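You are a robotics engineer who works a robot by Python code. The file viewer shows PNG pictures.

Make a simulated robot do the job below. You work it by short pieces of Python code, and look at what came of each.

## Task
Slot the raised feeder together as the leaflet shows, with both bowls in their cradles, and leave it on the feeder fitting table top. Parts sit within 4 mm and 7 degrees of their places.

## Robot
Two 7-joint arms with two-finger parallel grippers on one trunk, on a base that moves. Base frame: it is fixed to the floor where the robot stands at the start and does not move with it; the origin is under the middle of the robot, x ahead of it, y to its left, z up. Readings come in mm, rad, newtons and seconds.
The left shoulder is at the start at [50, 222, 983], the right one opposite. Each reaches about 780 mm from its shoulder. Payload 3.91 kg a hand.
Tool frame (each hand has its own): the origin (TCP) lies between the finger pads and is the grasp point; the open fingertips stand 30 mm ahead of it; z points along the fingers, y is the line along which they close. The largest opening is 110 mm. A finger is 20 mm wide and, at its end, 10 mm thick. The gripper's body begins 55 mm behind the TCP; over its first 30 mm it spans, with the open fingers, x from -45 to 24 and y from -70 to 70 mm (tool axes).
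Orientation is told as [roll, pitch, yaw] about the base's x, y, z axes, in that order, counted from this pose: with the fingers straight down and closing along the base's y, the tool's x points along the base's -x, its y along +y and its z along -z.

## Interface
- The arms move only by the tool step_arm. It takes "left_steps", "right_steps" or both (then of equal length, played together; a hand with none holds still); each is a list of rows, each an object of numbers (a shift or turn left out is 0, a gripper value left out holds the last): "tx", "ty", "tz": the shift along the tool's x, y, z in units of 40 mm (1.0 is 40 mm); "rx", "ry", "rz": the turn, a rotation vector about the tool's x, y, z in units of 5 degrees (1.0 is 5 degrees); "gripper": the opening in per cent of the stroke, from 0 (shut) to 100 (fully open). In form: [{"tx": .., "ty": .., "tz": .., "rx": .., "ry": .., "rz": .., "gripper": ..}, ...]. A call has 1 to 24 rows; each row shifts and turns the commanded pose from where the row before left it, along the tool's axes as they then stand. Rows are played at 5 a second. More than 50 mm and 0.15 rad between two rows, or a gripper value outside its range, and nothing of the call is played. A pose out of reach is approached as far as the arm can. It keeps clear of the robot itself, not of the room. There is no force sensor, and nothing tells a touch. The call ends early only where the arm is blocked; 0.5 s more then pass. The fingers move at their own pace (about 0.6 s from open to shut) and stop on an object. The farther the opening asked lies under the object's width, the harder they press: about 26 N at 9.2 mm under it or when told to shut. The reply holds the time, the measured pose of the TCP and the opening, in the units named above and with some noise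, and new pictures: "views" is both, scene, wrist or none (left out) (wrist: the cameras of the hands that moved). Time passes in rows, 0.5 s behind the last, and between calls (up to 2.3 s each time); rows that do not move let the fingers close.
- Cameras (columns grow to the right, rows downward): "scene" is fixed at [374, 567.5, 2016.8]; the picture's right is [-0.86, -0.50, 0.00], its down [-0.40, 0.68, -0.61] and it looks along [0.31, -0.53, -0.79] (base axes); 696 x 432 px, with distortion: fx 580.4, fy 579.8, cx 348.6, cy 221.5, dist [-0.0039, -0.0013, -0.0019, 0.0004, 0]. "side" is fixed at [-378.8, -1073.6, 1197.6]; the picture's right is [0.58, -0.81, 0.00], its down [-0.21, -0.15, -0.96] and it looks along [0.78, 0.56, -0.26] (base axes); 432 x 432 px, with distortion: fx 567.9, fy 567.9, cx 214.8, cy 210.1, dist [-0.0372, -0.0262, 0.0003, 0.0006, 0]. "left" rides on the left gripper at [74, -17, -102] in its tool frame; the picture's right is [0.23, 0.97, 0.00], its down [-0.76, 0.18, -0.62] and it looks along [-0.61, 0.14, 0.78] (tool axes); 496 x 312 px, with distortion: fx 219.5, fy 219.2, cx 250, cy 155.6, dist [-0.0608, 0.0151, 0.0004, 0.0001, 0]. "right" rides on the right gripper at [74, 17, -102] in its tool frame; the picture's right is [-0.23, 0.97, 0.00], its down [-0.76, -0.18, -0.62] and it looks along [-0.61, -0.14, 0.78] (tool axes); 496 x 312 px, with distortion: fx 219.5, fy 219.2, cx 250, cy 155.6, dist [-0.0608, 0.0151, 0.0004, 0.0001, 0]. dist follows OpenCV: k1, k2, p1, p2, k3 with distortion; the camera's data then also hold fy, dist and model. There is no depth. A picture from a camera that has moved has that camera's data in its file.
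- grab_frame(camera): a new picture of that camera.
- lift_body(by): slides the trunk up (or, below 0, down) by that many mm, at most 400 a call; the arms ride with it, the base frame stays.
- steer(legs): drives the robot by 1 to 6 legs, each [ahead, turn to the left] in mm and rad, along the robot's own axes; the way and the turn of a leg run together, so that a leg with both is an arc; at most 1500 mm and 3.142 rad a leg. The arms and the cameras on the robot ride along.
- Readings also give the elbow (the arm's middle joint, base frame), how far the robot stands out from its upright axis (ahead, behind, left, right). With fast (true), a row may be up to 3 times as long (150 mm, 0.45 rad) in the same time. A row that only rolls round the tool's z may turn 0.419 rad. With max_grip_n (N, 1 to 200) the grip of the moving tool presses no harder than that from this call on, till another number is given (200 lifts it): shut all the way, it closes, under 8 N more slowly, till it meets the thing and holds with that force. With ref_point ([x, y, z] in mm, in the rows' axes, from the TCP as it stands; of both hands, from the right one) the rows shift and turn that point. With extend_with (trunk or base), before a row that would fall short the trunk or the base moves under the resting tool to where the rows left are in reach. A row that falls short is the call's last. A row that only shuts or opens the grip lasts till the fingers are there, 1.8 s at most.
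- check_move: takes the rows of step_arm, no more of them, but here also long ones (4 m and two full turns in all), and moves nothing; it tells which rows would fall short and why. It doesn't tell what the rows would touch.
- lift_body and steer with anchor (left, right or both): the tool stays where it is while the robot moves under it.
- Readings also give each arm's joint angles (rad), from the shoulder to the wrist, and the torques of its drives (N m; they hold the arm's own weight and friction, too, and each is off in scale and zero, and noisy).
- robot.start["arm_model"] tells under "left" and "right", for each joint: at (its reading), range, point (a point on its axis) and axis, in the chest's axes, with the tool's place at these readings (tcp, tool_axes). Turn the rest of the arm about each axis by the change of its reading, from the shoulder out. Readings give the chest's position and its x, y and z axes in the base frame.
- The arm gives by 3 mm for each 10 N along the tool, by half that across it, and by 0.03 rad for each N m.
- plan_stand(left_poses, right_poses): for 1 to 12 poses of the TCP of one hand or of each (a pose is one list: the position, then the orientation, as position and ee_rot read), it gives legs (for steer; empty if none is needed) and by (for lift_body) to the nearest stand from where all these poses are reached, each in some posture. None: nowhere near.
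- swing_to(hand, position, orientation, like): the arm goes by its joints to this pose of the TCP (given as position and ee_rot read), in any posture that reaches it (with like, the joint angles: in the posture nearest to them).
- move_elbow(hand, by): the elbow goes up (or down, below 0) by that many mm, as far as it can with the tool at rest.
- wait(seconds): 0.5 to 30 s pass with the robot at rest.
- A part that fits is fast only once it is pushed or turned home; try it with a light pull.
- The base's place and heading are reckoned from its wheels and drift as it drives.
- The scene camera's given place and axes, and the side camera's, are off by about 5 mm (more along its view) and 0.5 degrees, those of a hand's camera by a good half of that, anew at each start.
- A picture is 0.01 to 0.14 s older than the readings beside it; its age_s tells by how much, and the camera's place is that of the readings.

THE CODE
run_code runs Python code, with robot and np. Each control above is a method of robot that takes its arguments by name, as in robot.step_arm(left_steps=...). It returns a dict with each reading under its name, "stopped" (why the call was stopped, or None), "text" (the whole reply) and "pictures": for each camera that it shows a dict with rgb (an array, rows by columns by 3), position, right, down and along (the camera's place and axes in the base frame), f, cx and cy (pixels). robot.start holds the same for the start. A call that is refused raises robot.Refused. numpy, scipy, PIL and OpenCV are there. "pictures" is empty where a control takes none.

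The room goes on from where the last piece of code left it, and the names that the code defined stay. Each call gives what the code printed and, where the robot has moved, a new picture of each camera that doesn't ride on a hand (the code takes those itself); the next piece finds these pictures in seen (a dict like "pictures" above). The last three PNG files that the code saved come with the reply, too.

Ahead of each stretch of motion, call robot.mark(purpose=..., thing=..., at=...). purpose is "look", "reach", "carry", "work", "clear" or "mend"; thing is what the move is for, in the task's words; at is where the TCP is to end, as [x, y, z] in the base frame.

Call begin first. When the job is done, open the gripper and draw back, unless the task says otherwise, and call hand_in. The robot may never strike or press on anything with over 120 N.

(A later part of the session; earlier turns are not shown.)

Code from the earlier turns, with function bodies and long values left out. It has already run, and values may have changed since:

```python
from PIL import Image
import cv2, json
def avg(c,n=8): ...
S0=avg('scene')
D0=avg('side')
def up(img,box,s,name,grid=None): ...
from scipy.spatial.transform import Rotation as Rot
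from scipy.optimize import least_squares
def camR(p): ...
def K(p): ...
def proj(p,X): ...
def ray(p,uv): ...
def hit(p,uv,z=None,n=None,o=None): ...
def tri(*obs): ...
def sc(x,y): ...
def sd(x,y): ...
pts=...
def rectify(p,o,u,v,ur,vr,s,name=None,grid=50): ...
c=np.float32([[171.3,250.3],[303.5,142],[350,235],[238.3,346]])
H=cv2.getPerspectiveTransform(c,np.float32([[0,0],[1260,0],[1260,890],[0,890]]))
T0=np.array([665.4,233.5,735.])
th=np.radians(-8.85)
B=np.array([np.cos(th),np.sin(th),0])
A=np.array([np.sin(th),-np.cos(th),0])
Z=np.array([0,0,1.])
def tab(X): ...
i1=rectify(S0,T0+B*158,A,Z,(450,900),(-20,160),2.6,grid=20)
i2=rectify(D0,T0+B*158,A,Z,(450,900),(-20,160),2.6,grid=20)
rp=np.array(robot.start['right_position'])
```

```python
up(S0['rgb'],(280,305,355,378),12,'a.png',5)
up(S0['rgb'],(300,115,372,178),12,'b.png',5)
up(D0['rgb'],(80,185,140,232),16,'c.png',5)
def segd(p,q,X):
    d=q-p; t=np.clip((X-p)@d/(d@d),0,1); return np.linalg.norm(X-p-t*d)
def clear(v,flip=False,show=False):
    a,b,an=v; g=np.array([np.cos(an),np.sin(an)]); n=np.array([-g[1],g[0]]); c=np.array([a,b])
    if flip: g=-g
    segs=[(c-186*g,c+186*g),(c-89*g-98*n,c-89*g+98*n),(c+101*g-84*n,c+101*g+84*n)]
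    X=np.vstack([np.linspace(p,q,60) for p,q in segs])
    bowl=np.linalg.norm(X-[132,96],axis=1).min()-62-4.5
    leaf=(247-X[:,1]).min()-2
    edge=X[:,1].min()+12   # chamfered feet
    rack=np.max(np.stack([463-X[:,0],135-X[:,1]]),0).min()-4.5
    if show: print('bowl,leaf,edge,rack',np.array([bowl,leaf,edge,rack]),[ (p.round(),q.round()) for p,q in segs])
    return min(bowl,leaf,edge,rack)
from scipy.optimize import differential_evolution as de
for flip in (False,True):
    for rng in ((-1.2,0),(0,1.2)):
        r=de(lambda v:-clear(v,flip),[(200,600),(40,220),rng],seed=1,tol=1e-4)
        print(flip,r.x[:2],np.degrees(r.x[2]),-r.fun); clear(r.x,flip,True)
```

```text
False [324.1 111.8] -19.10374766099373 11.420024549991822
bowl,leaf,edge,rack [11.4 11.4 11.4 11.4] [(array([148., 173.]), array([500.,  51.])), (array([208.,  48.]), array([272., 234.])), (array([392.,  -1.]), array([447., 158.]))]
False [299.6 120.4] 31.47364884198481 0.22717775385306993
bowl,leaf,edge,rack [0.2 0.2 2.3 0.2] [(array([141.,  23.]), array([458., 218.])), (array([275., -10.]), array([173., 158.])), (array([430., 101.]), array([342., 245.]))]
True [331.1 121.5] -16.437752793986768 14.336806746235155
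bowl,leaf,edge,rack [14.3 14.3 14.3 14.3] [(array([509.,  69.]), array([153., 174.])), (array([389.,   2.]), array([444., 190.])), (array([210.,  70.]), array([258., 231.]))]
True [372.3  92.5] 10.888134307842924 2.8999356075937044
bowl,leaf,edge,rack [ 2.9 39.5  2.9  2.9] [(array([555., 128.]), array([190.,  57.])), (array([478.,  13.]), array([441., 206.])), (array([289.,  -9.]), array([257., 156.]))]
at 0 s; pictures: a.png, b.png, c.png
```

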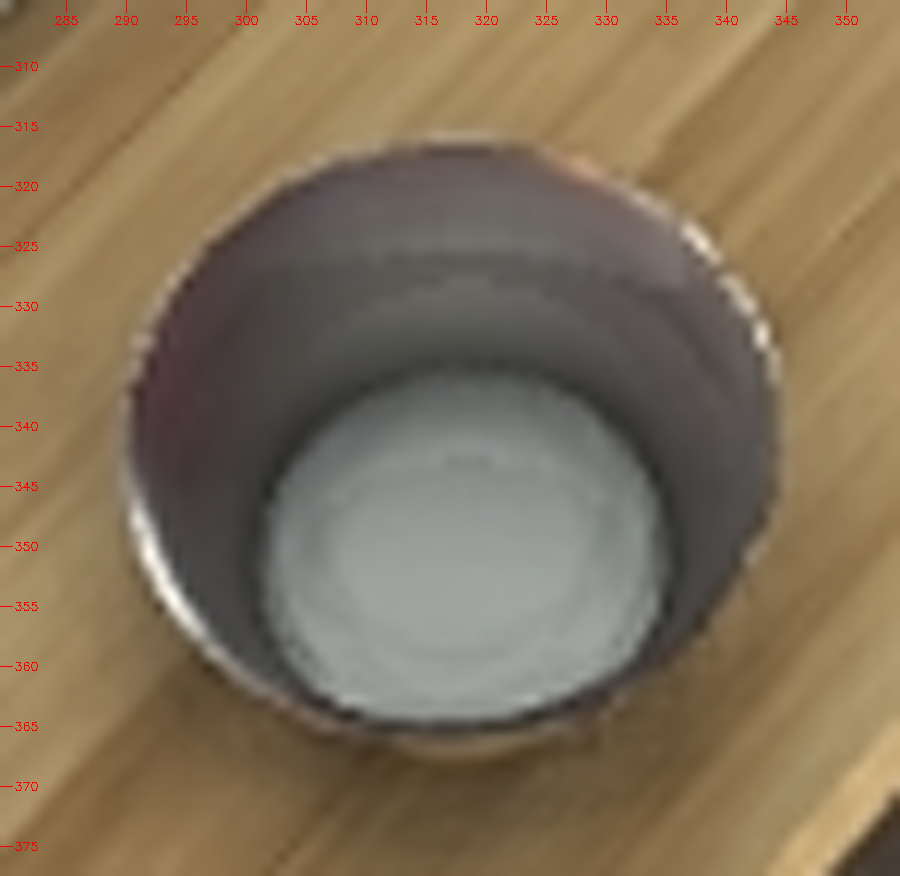

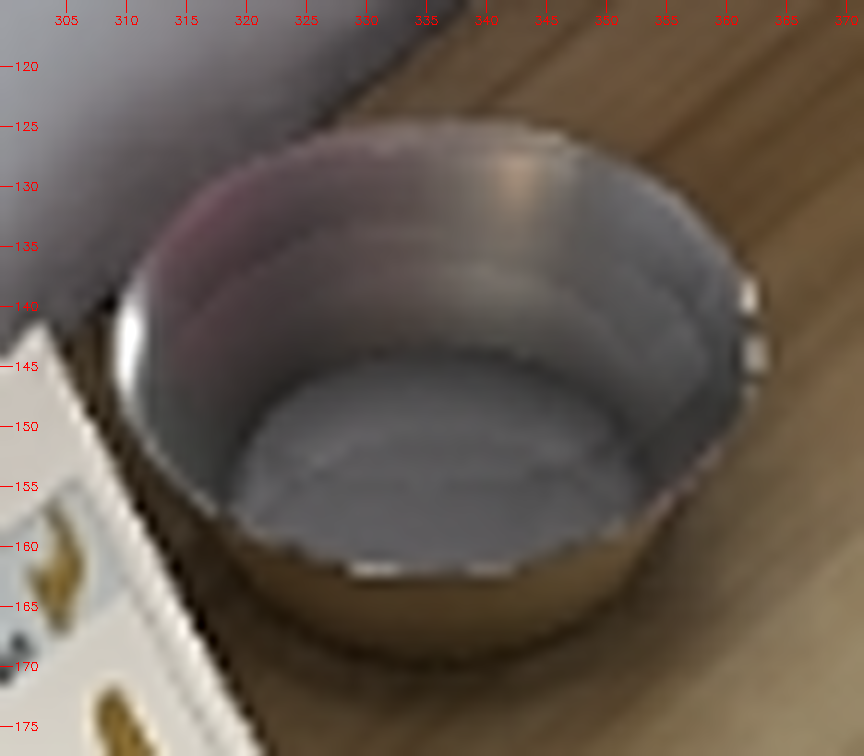

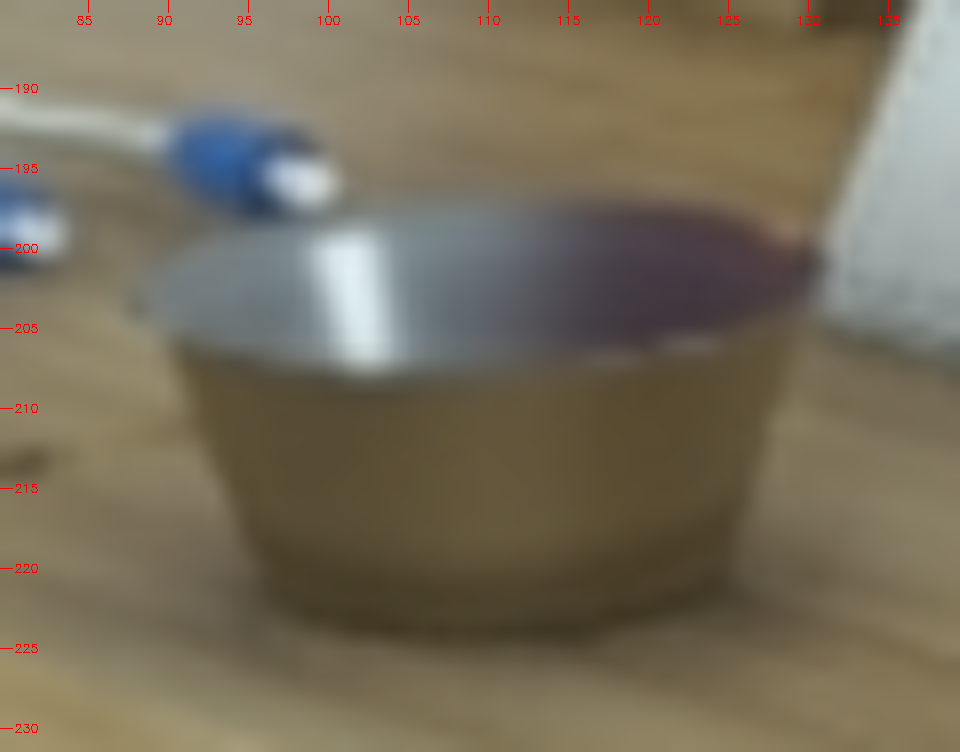

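```python
AM=robot.start['arm_model']
R0=np.diag([-1.,1,-1])
def e2R(e): return Rot.from_euler('xyz',e).as_matrix()@R0
def R2e(R): return Rot.from_matrix(R@R0.T).as_euler('xyz')
def rv(v): return Rot.from_rotvec(v).as_matrix()
def fk(h,q):
    m=AM[h]; R=np.eye(3); t=np.zeros(3); pts_=[]
    for i in range(7):
        p=np.array(m['point'][i]); ax=np.array(m['axis'][i]); ax=ax/np.linalg.norm(ax)
        pts_.append(R@p+t)
        Ri=rv(ax*(q[i]-m['at'][i])); t=t+R@(p-Ri@p); R=R@Ri
    return R@np.array(m['tcp'])+t, R@np.array(m['tool_axes']).T, pts_
def ik(h,p,R,q0,chest,hd,w=1.0):
    Rc=rv([0,0,hd]); p=Rc.T@(p-chest); R=Rc.T@R; rg=np.array(AM[h]['range']); q0=np.clip(q0,rg[:,0]+1e-3,rg[:,1]-1e-3)
    def f(q):
        a,b,_=fk(h,q); m=np.minimum(q-rg[:,0],rg[:,1]-q)
        return np.r_[a-p,200*Rot.from_matrix(b@R.T).as_rotvec(),w*(q-q0),5*np.maximum(0,.35-m)]
    r=least_squares(f,q0,bounds=(rg[:,0],rg[:,1]))
    return r.x,np.linalg.norm(r.fun[:6]),np.minimum(r.x-rg[:,0],rg[:,1]-r.x)
def W(a,b,z): return T0+a*A+b*B+z*Z
def Wd(an): an=np.radians(an); return np.cos(an)*A+np.sin(an)*B
def Rxz(x,z):
    z=np.array(z,float); z/=np.linalg.norm(z); x=np.array(x,float); x=x-z*(x@z); x/=np.linalg.norm(x); return np.stack([x,np.cross(z,x),z],1)
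def Rgreen(an,t=45):
    g=Wd(an); t=np.radians(t); return Rxz(-g,-g*np.sin(t)-Z*np.cos(t))
def Rbowl(az,sgn,t=21):
    r=Wd(az); t=np.radians(t); return Rxz(sgn*np.cross(Z,r),-r*np.sin(t)-Z*np.cos(t))
gc=W(324,113,0); g=Wd(-19); n=Wd(71); ps=gc-89*g; ys=gc+101*g
seqL=[('start',None,None),('pink pre',W(531,160,200),Rxz(A,-Z)),('pink',W(531,160,88),Rxz(A,-Z)),('mid',W(400,120,260),Rxz(Wd(35),-Z)),('pink hov',ps-25*n+Z*230,Rxz(n,-Z)),('pink in',ps-25*n+Z*84,Rxz(n,-Z)),
 ('sb pre',W(132,96,150)+Wd(206)*90,Rbowl(206,-1)),('sb',W(132,96,50)+Wd(206)*58,Rbowl(206,-1)),('sb in',ys+Z*135+Wd(206)*58,Rbowl(206,-1))]
seqR=[('start',None,None),('mid',W(750,150,280),Rxz(Wd(225),-Z)),('green pre',W(720,250,200),Rgreen(0)),('green',W(668,250,118),Rgreen(0)),('green set',gc+11*g+114*Z,Rgreen(-19)),('yel pre',W(790,160,200),Rxz(-A,-Z)),('yel',W(790,160,88),Rxz(-A,-Z)),('yel hov',ys+25*n+Z*230,Rxz(-n,-Z)),('yel in',ys+25*n+Z*84,Rxz(-n,-Z)),
 ('lb pre',W(656,488,150)+Wd(-80)*100,Rbowl(-80,-1)),('lb',W(656,488,50)+Wd(-80)*72,Rbowl(-80,-1)),('lb in',ps+Z*135+Wd(-64)*72,Rbowl(-64,-1))]
np.set_printoptions(precision=2)
for a0,b0,zc in [(450,-255,983),(480,-255,1040)]:
    ch=W(a0,b0,0); ch[2]=zc; print('stand',ch)
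    for h,seq in (('left',seqL),('right',seqR)):
        q=np.array(AM[h]['at'])
        for nm,p,R in seq[1:]:
            q,e,m=ik(h,p,R,q,ch,th); print(h,nm,q,'err %.1f'%e,'margin %.2f j%d'%(m.min(),m.argmin()+1),'elbow',tab(rv([0,0,th])@fk(h,q)[2][3]+ch).round())
print(hit(S0,(660,412),900),hit(S0,(660,412),1000),hit(S0,(660,412),1100))
```

```text
stand [ 344.2  -171.91  983.  ]
left pink pre [ 1.98 -0.04 -1.63  1.27 -1.16  1.63 -0.26] err 0.0 margin 0.36 j2 elbow [259.  67. 366.]
left pink [ 1.81 -0.03 -1.76  1.39 -1.3   1.42 -0.2 ] err 0.0 margin 0.38 j2 elbow [255.  84. 315.]
left mid [ 2.21  0.4  -1.67  1.69 -0.97  1.66  0.32] err 0.0 margin 0.35 j6 elbow [130.  23. 414.]
left pink hov [ 2.34  0.9  -1.92  1.93 -1.05  1.67  0.64] err 0.0 margin 0.34 j6 elbow [  6. -57. 382.]
left pink in [ 2.08  0.95 -2.08  2.11 -1.36  1.36  0.73] err 0.0 margin 0.41 j4 elbow [ -5. -37. 331.]
left sb pre [ 2.14  1.77 -1.78  2.04 -1.24  1.68  0.81] err 0.0 margin 0.33 j6 elbow [ -68. -236.  223.]
left sb [ 1.99  1.75 -2.02  2.11 -1.4   1.32  0.8 ] err 0.0 margin 0.40 j4 elbow [ -68. -235.  225.]
left sb in [ 2.07  0.83 -1.81  2.39 -1.39  1.09  2.  ] err 0.0 margin 0.12 j4 elbow [ 22. -13. 348.]
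right mid [-0.45  2.3   0.77  1.65 -0.91  1.67 -1.81] err 0.0 margin 0.27 j2 elbow [ 886. -101.  429.]
right green pre [-0.89  2.29  0.7   1.25 -0.26  1.34 -1.55] err 0.0 margin 0.26 j1 elbow [887. -35. 366.]
right green [-0.99  2.37  0.61  1.4  -0.16  1.07 -1.65] err 0.0 margin 0.16 j1 elbow [871. -11. 356.]
right green set [-1.15  2.57  1.17  2.22 -1.86  0.39  0.64] err 76.7 margin 0.00 j1 elbow [819.  35. 346.]
right yel pre [-0.78  2.05  1.02  1.74 -1.21  1.69 -1.  ] err 0.0 margin 0.32 j6 elbow [928. -90. 350.]
right yel [-0.82  2.05  0.73  1.85 -1.3   1.34 -0.98] err 0.0 margin 0.33 j1 elbow [930. -85. 339.]
right yel hov [-1.07  2.57  1.57  1.98 -1.09  1.37 -1.38] err 81.5 margin 0.00 j2 elbow [818.  23. 374.]
right yel in [-1.15  2.57  1.25  2.13 -1.33  1.05 -1.34] err 85.8 margin 0.00 j1 elbow [818.  35. 348.]
right lb pre [-1.15  2.57  1.07  1.19 -1.28  1.05 -1.21] err 21.7 margin 0.00 j1 elbow [820.  36. 345.]
right lb [-1.15  2.57  0.77  1.31 -1.22  0.66 -1.16] err 61.4 margin 0.00 j1 elbow [823.  36. 340.]
right lb in [-1.15  2.57  1.39  2.28 -1.67  0.77 -0.27] err 178.3 margin 0.00 j2 elbow [818.  34. 351.]
stand [ 339.59 -201.55 1040.  ]
left pink pre [ 1.86  0.08 -1.64  1.46 -1.28  1.56 -0.21] err 0.0 margin 0.45 j6 elbow [253.  81. 388.]
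left pink [ 1.68  0.07 -1.79  1.49 -1.44  1.37 -0.17] err 0.0 margin 0.47 j2 elbow [256.  92. 333.]
left mid [ 2.06  0.52 -1.66  1.86 -1.12  1.61  0.36] err 0.0 margin 0.40 j6 elbow [126.  31. 430.]
left pink hov [ 2.12  1.05 -1.82  2.02 -1.23  1.66  0.62] err 0.0 margin 0.34 j6 elbow [  9. -62. 387.]
left pink in [ 1.84  1.07 -2.    2.1  -1.56  1.34  0.67] err 0.0 margin 0.41 j4 elbow [  6. -49. 339.]
left sb pre [ 1.95  1.83 -1.79  1.98 -1.3   1.52  0.63] err 0.0 margin 0.48 j6 elbow [ -35. -257.  280.]
left sb [ 1.81  1.74 -2.04  1.99 -1.41  1.13  0.63] err 0.0 margin 0.52 j4 elbow [ -38. -236.  288.]
left sb in [ 1.86  0.96 -1.84  2.45 -1.63  1.08  1.96] err 0.0 margin 0.06 j4 elbow [ 25. -25. 352.]
right mid [-0.55  2.28  0.79  1.8  -0.97  1.52 -1.68] err 0.0 margin 0.28 j2 elbow [918. -85. 472.]
right green pre [-0.96  2.33  0.65  1.36 -0.22  1.16 -1.62] err 0.0 margin 0.19 j1 elbow [911. -22. 414.]
right green [-1.1   2.45  0.59  1.43 -0.08  0.92 -1.75] err 0.0 margin 0.05 j1 elbow [884.  13. 396.]
right green set [-1.15  2.57  1.04  2.24  1.06 -0.28 -2.34] err 123.5 margin 0.00 j1 elbow [850.  36. 401.]
right yel pre [-0.31  2.57 -0.04  2.38  1.12 -0.42 -3.  ] err 124.9 margin 0.00 j2 elbow [ 865. -109.  536.]
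right yel [-0.64  2.57 -0.04  2.23  1.   -0.3  -3.  ] err 82.5 margin 0.00 j2 elbow [865. -41. 494.]
right yel hov [-1.15  2.57  1.5   2.06 -1.21  1.21 -1.34] err 100.3 margin 0.00 j1 elbow [848.  34. 410.]
right yel in [-1.15  2.57  1.1   2.18 -1.43  0.84 -1.31] err 121.6 margin 0.00 j1 elbow [849.  36. 402.]
right lb pre [-1.15  2.57  0.93  1.34 -1.31  0.84 -1.08] err 39.8 margin 0.00 j1 elbow [851.  36. 399.]
right lb [-1.15  2.57  0.68  1.44 -1.32  0.49 -1.01] err 93.5 margin 0.00 j1 elbow [854.  36. 395.]
right lb in [-1.15  2.57  1.25  2.3  -1.79  0.64 -0.22] err 213.9 margin 0.00 j1 elbow [848.  35. 405.]
[ 48.99 -73.92 900.  ] [  78.1   -16.49 1000.  ] [ 107.2    40.95 1100.  ]
at 0 s; pictures: none, as the robot has not moved
```

```python
rng=np.random.default_rng(0)
ch=W(440,-255,0); ch[2]=983
rg=np.array(AM['right']['range'])
sols=[]
for i in range(30):
    q0=rng.uniform(rg[:,0],rg[:,1])
    q,e,m=ik('right',seqR[4][1],seqR[4][2],q0,ch,th,w=0.01)
    if e<1: sols.append(q); print(q,'%.2f'%m.min(),tab(rv([0,0,th])@fk('right',q)[2][3]+ch).round())
```

```text
[ 2.25  0.14 -2.22  2.06  1.01 -0.21 -1.9 ] 0.35 [686.  33. 426.]
[ 0.74  0.   -0.79  2.06 -2.38  1.66  0.06] 0.35 [649.   5.  37.]
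[ 1.01  0.21 -1.04  2.06 -2.19  1.39  0.29] 0.46 [708.  50.  99.]
[ 0.94  0.17 -0.98  2.06 -2.22  1.45  0.24] 0.46 [697.  41.  83.]
[ 1.59  0.36 -1.59  2.06 -1.98  0.86  0.61] 0.46 [750.  80. 254.]
[ 0.53 -0.25 -0.6   2.06  0.52 -1.86  2.93] 0.07 [579. -47.   9.]
[ 1.35  0.34 -1.36  2.06  1.1  -1.08 -2.65] 0.35 [744.  76. 189.]
[ 0.53 -0.25 -0.6   2.06  0.52 -1.86  2.93] 0.07 [579. -47.   9.]
[ 1.03  0.23 -1.06  2.06 -2.17  1.36  0.31] 0.46 [712.  53. 106.]
[ 2.26  0.13 -2.22  2.06 -2.14  0.21  1.25] 0.35 [686.  33. 427.]
[ 0.95  0.18 -0.98  2.06 -2.22  1.45  0.25] 0.46 [698.  42.  84.]
at 0 s; pictures: none, as the robot has not moved
```

```python
def runseq(h,seq,q,ch,hd=th):
    out={}
    for nm,p,R in seq:
        if p is None: continue
        q,e,m=ik(h,p,R,q,ch,hd); out[nm]=q; print(h,nm,q,'err %.1f'%e,'margin %.2f j%d'%(m.min(),m.argmin()+1),'elbow',tab(rv([0,0,hd])@fk(h,q)[2][3]+ch).round())
    return out
ch=W(440,-265,0); ch[2]=983; print(ch)
QR=runseq('right',seqR,np.array([2.1,.9,-1.7,1.7,-1.2,1.6,0.5]),ch)
QL=runseq('left',seqL,np.array(AM['left']['at']),ch)
```

```text
[ 335.86 -160.49  983.  ]
right mid [ 2.52  0.92 -2.15  1.6  -1.03  1.78 -1.78] err 0.0 margin 0.23 j6 elbow [888. -94. 400.]
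right green pre [ 2.06  0.91 -2.1   1.17 -0.47  1.44 -1.45] err 0.0 margin 0.46 j3 elbow [887. -37. 331.]
right green [ 1.92  0.89 -2.12  1.33 -0.49  1.17 -1.47] err 0.0 margin 0.44 j3 elbow [882. -22. 307.]
right green set [ 1.58  0.37 -1.58  2.02 -1.95  0.86  0.56] err 0.0 margin 0.49 j4 elbow [750.  70. 251.]
right yel pre [ 2.22  1.11 -1.95  1.68 -1.27  1.75 -1.03] err 0.0 margin 0.26 j6 elbow [920. -91. 333.]
right yel [ 2.04  1.17 -2.05  1.79 -1.41  1.48 -1.  ] err 0.0 margin 0.51 j3 elbow [929. -92. 299.]
right yel hov [ 2.1   0.22 -1.61  1.63 -1.05  1.62 -1.4 ] err 0.0 margin 0.39 j6 elbow [708.  40. 397.]
right yel in [ 1.88  0.22 -1.81  1.79 -1.31  1.35 -1.3 ] err 0.0 margin 0.62 j2 elbow [708.  67. 333.]
right lb pre [ 1.84  0.47 -1.86  0.91 -1.37  1.24 -1.33] err 0.0 margin 0.71 j3 elbow [781.  50. 315.]
right lb [ 1.63  0.35 -1.86  0.68 -1.38  1.08 -1.43] err 0.0 margin 0.64 j4 elbow [747.  71. 259.]
right lb in [ 1.94 -0.2  -1.64  1.62 -1.58  1.34 -0.18] err 0.0 margin 0.21 j2 elbow [585.  55. 350.]
left pink pre [ 1.96 -0.08 -1.61  1.18 -1.19  1.65 -0.3 ] err 0.0 margin 0.32 j2 elbow [263.  58. 359.]
left pink [ 1.77 -0.06 -1.73  1.31 -1.33  1.46 -0.23] err 0.0 margin 0.34 j2 elbow [256.  75. 304.]
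left mid [ 2.19  0.36 -1.67  1.63 -0.99  1.66  0.31] err 0.0 margin 0.34 j6 elbow [132.  19. 412.]
left pink hov [ 2.3   0.86 -1.89  1.89 -1.05  1.67  0.65] err 0.0 margin 0.34 j6 elbow [  5. -56. 383.]
left pink in [ 2.05  0.91 -2.05  2.06 -1.35  1.36  0.73] err 0.0 margin 0.45 j4 elbow [ -6. -36. 331.]
left sb pre [ 2.18  1.73 -1.83  2.04 -1.24  1.65  0.84] err 0.0 margin 0.36 j6 elbow [ -79. -235.  228.]
left sb [ 2.01  1.7  -2.05  2.11 -1.4   1.29  0.83] err 0.0 margin 0.41 j4 elbow [ -80. -231.  230.]
left sb in [ 2.08  0.77 -1.83  2.35 -1.39  1.06  2.  ] err 0.0 margin 0.17 j4 elbow [ 23. -15. 354.]
at 0 s; pictures: none, as the robot has not moved
```

```python
L0=avg('left'); Rr0=avg('right')
def arcs(v,x=-0.5,y=-3.5,h=-0.001):
    for s,t in v:
        k=s*np.sinc(t/2/np.pi); x+=k*np.cos(h+t/2); y+=k*np.sin(h+t/2); h+=t
    return np.array([x,y,h])
r=least_squares(lambda v:(arcs([(v[0],v[1]),(v[0],v[2])])-[336,-160.5,th])*[1,1,500],[190,-.8,.6])
legs=[[float(r.x[0]),float(r.x[1])],[float(r.x[0]),float(r.x[2])]]; print(legs)
robot.mark(purpose='reach',thing='feeder panels in the rack',at=[800,-160,1055])
st=robot.steer(legs=legs); print(st['text'])
```

```text
[[189.8878267455547, -0.7940056231738283], [189.8878267455547, 0.6405439843723301]]
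t: 4.5
left_position: [802.1, -175.3, 1055.3]
left_ee_rot: [0.0, 0.002, -0.181]
left_width: 110.1
left_joint angles: [2.033, 0.267, -1.384, 1.178, -1.246, 2.009, -2.115]
left_joint torques: [12.57, 0.1, 2.77, -1.1, -0.06, -0.01, 0.04]
left_elbow: [693.7, 56.8, 1119.2]
right_position: [602.2, -592.5, 1072.6]
right_ee_rot: [0.001, -0.001, -0.182]
right_width: 109.8
right_joint angles: [-0.082, 2.18, 0.546, 1.639, -0.895, 1.892, -2.761]
right_joint torques: [6.1, 8.43, 4.34, -2.72, 0.05, 0.0, 0.03]
right_elbow: [334.7, -628.7, 1160.5]
trunk travel left (down, up): [-225.0, 257.0]
robot x, y, heading: [336.2, -164.9, -0.18]
stands out: [507.0, 293.0, 350.0, 531.0]
chest position: [336.2, -163.1, 983.7]
chest axes: [[0.9838, -0.1791, -0.0001], [0.1791, 0.9838, -0.0001], [0.0001, 0.0001, 1.0]]
at 4 s; pictures: scene, side
```

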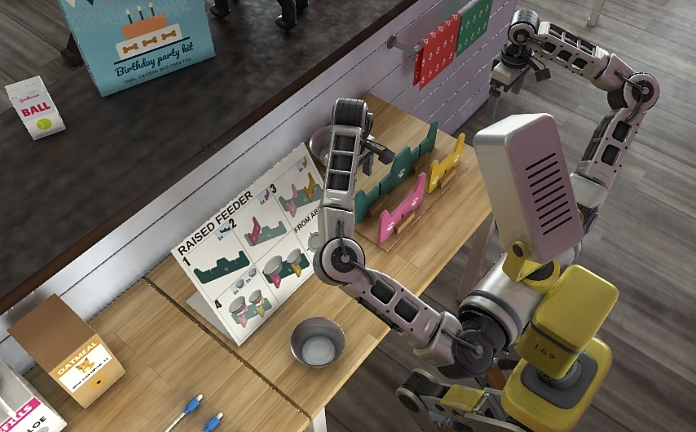

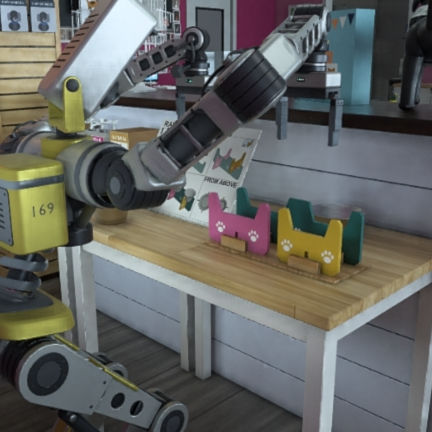

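```python
S1=avg('scene');D1=avg('side');L1=avg('left');R1=avg('right'); st1=st
up(L1['rgb'],(0,0,496,230),3,'a.png',20)
up(R1['rgb'],(0,0,496,230),3,'b.png',20)
up(D1['rgb'],(160,50,360,160),7,'c.png',10)
```

```text
at 4 s; pictures: a.png, b.png, c.png
```

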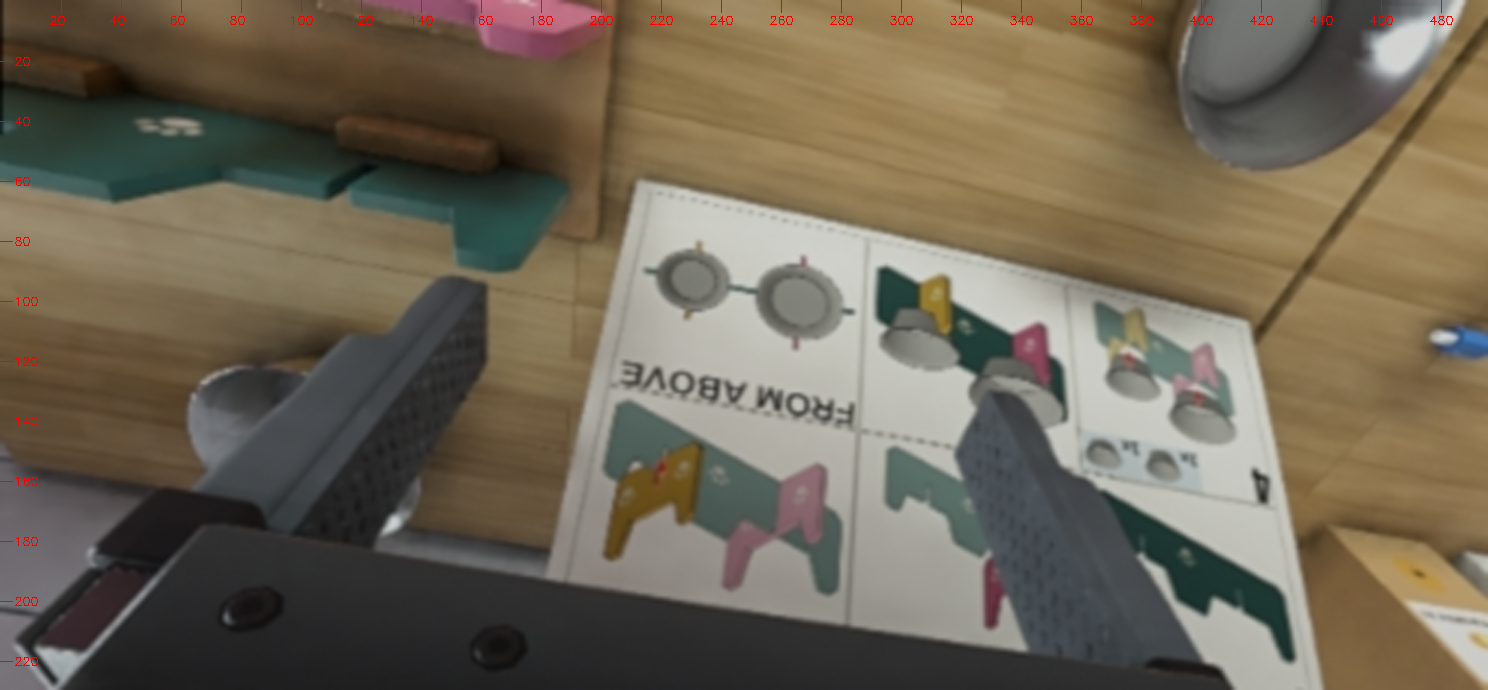

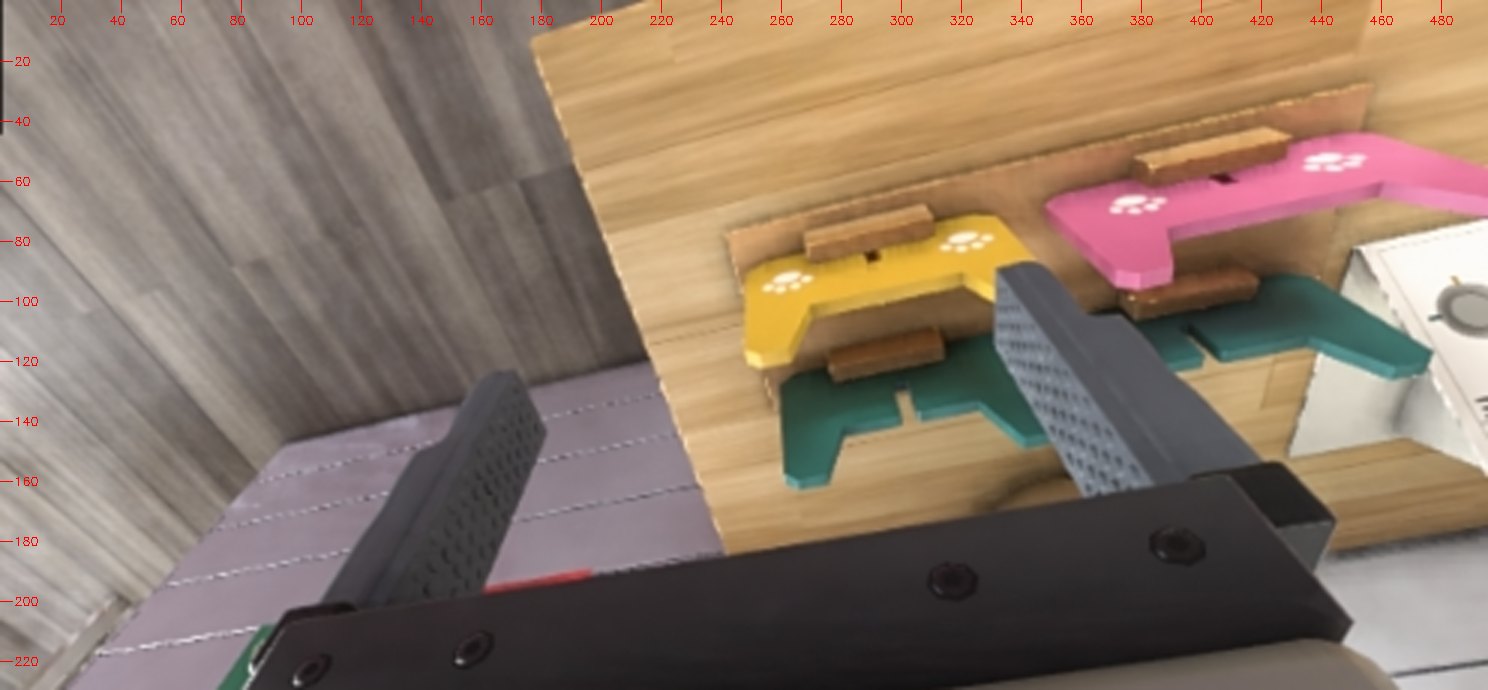

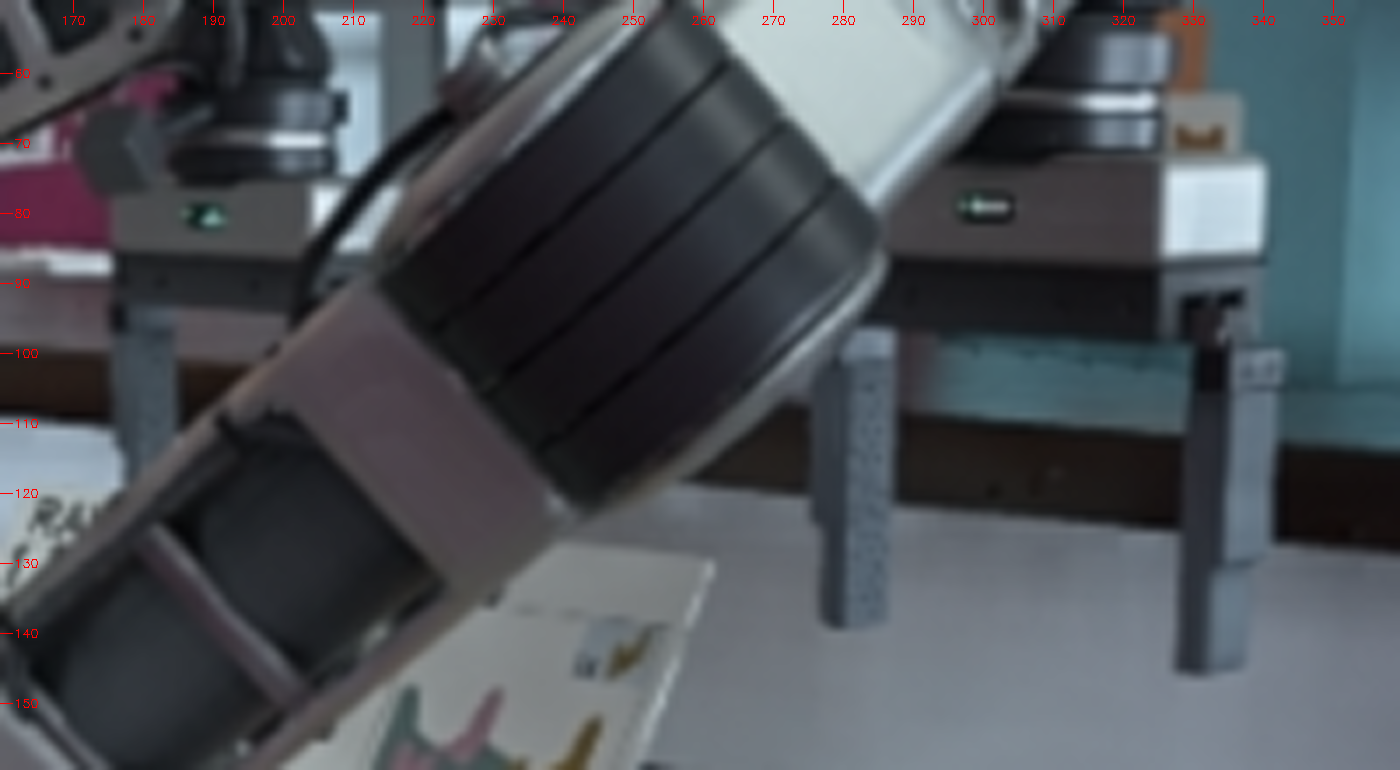

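```python
r=robot.grab_frame(camera='left'); print(r.keys()); print(r['text'])
def avg(c,n=8):
    ims=[];ps=[]
    for i in range(n):
        r=robot.grab_frame(camera=c); p=r['pictures'][c]; ims.append(p['rgb'].astype(float)); ps.append(p)
    p=dict(p); p['rgb']=np.clip(np.mean(ims,0)+.5,0,255).astype(np.uint8); p['cam']=c
    for k in ('position','right','down','along'): p[k]=np.mean([q[k] for q in ps],0)
    if c in('left','right'): p['sd']=np.std([q['position'] for q in ps],0)
    return p
L1=avg('left',12);R1=avg('right',12); print(L1['sd'],R1['sd'])
np.set_printoptions(precision=4)
for h,p in (('left',L1),('right',R1)):
    Rt=e2R(st[h+'_ee_rot']); print(Rt.T@(p['position']-st[h+'_position']),camR(p)@Rt)
up(R1['rgb'],(235,60,365,170),9,'a.png',10)
up(R1['rgb'],(340,20,496,135),8,'b.png',10)
up(L1['rgb'],(90,0,230,140),8,'c.png',10)
```

```text
dict_keys(['stopped', 'text', 'taken', 'pictures'])
taken
[0. 0. 0.] [0. 0. 0.]
[  72.7654  -17.3456 -101.1547] [[ 0.2293  0.9733  0.0008]
 [-0.7596  0.1795 -0.6251]
 [-0.6086  0.1427  0.7806]]
[  74.5467   17.8868 -104.7568] [[-0.2252  0.9743  0.0017]
 [-0.7633 -0.1753 -0.6219]
 [-0.6056 -0.1413  0.7831]]
at 4 s; pictures: a.png, b.png, c.png
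```

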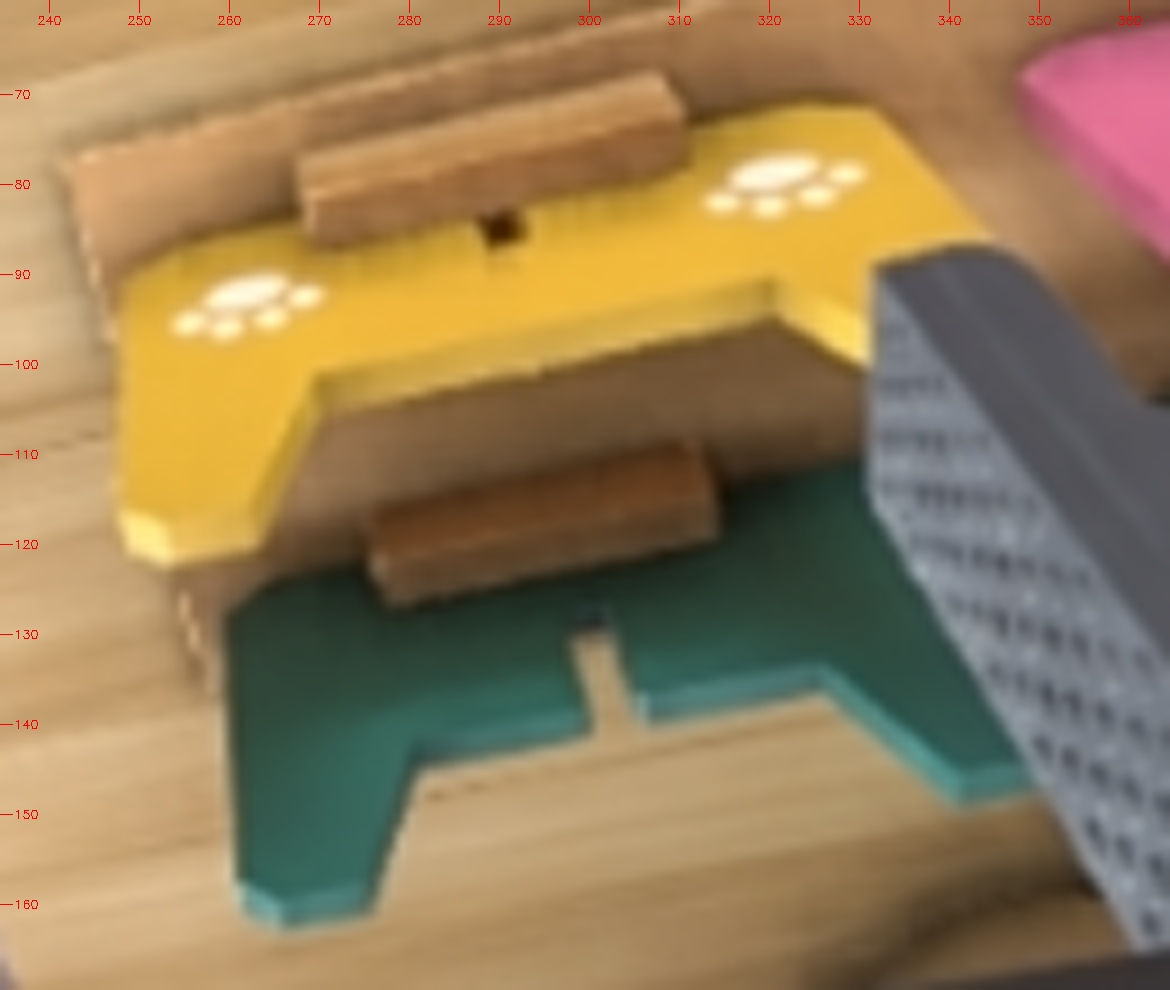

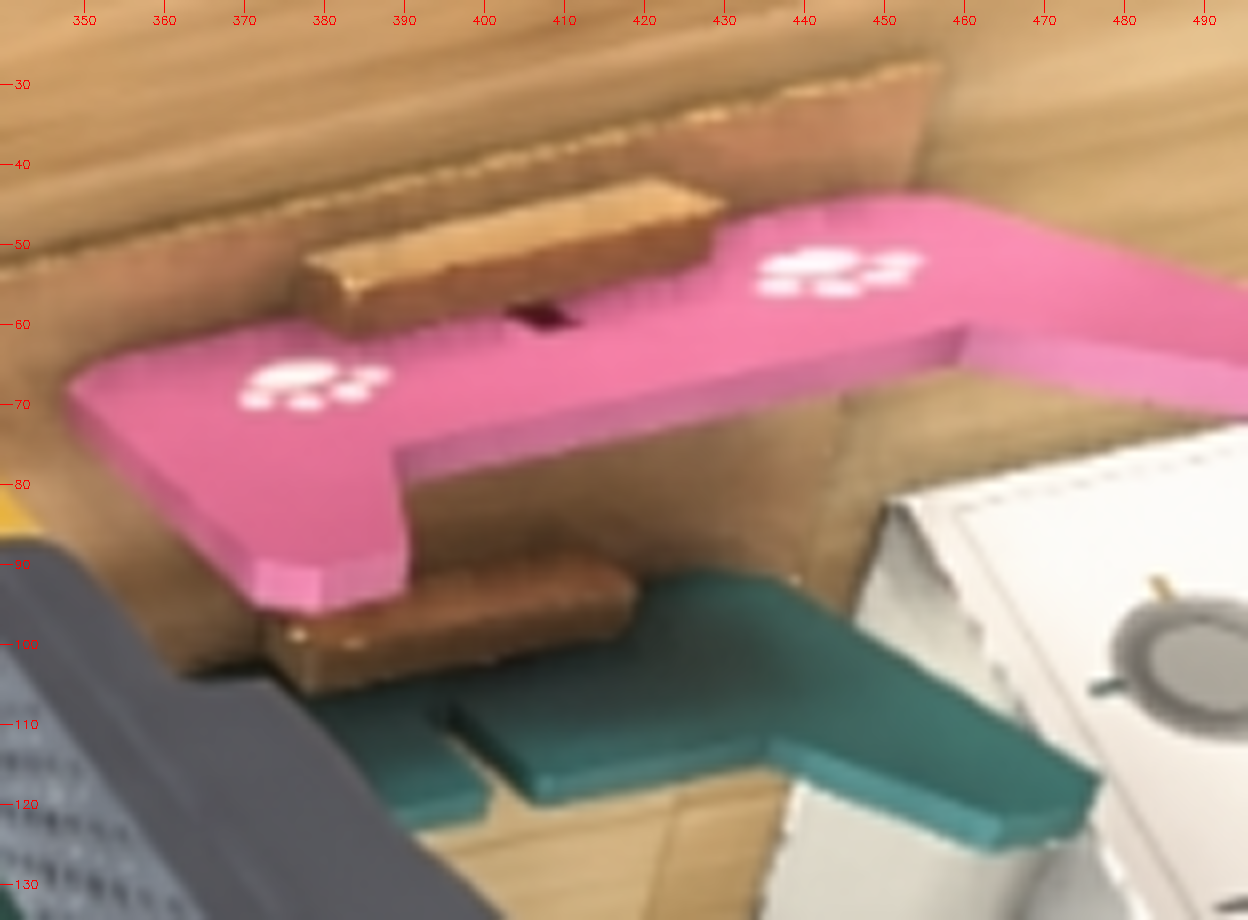

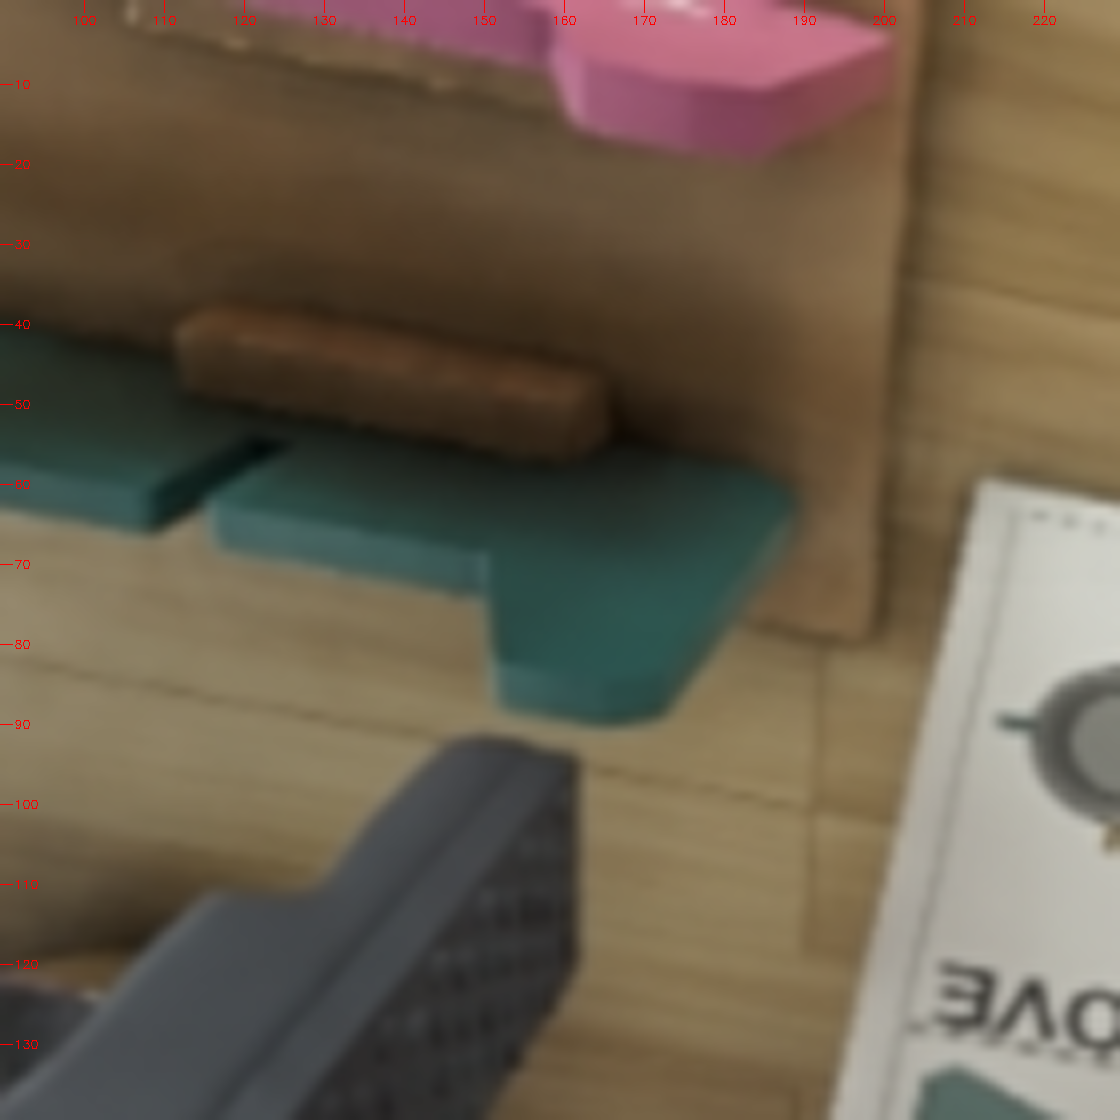

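```python
np.set_printoptions(precision=3)
for i in range(4):
    s=robot.wait(seconds=0.5)
    for h in ('left','right'):
        p=robot.grab_frame(camera=h)['pictures'][h]
        Rt=e2R(s[h+'_ee_rot']); print(s['t'],h,s[h+'_position'],s[h+'_ee_rot'],p['position'],p['along'],Rt.T@(p['position']-s[h+'_position']))
    print(s['robot x, y, heading'],s['chest position'])
```

```text
5.0 left [802.4, -175.2, 1055.4] [0.0, 0.002, -0.181] [ 727.8 -179.2 1156.7] [ 0.623  0.031 -0.782] [  72.864  -17.364 -101.154]
5.0 right [602.6, -592.6, 1072.6] [0.001, -0.001, -0.182] [ 532.4 -561.6 1177.3] [ 0.571 -0.247 -0.782] [  74.547   17.887 -104.757]
[336.5, -165.0, -0.18] [336.4, -163.2, 983.7]
5.5 left [802.5, -175.1, 1055.4] [0.0, 0.002, -0.181] [ 727.9 -179.2 1156.8] [ 0.623  0.031 -0.782] [  72.846  -17.462 -101.255]
5.5 right [602.7, -592.6, 1072.6] [0.001, -0.001, -0.182] [ 532.4 -561.6 1177.3] [ 0.571 -0.247 -0.782] [  74.645   17.869 -104.757]
[336.5, -165.0, -0.18] [336.4, -163.2, 983.7]
6.0 left [802.4, -175.1, 1055.4] [0.0, 0.002, -0.181] [ 727.9 -179.2 1156.7] [ 0.623  0.031 -0.782] [  72.747  -17.444 -101.155]
6.0 right [602.7, -592.6, 1072.6] [0.001, -0.001, -0.182] [ 532.4 -561.6 1177.3] [ 0.571 -0.247 -0.782] [  74.645   17.869 -104.757]
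[336.5, -165.0, -0.18] [336.4, -163.2, 983.7]
6.5 left [802.4, -175.2, 1055.4] [0.0, 0.002, -0.181] [ 727.9 -179.2 1156.7] [ 0.623  0.031 -0.782] [  72.765  -17.346 -101.155]
6.5 right [602.7, -592.6, 1072.6] [0.001, -0.001, -0.182] [ 532.4 -561.6 1177.3] [ 0.571 -0.247 -0.782] [  74.645   17.869 -104.757]
[336.5, -165.0, -0.18] [336.4, -163.2, 983.7]
at 7 s; pictures: scene, side
```

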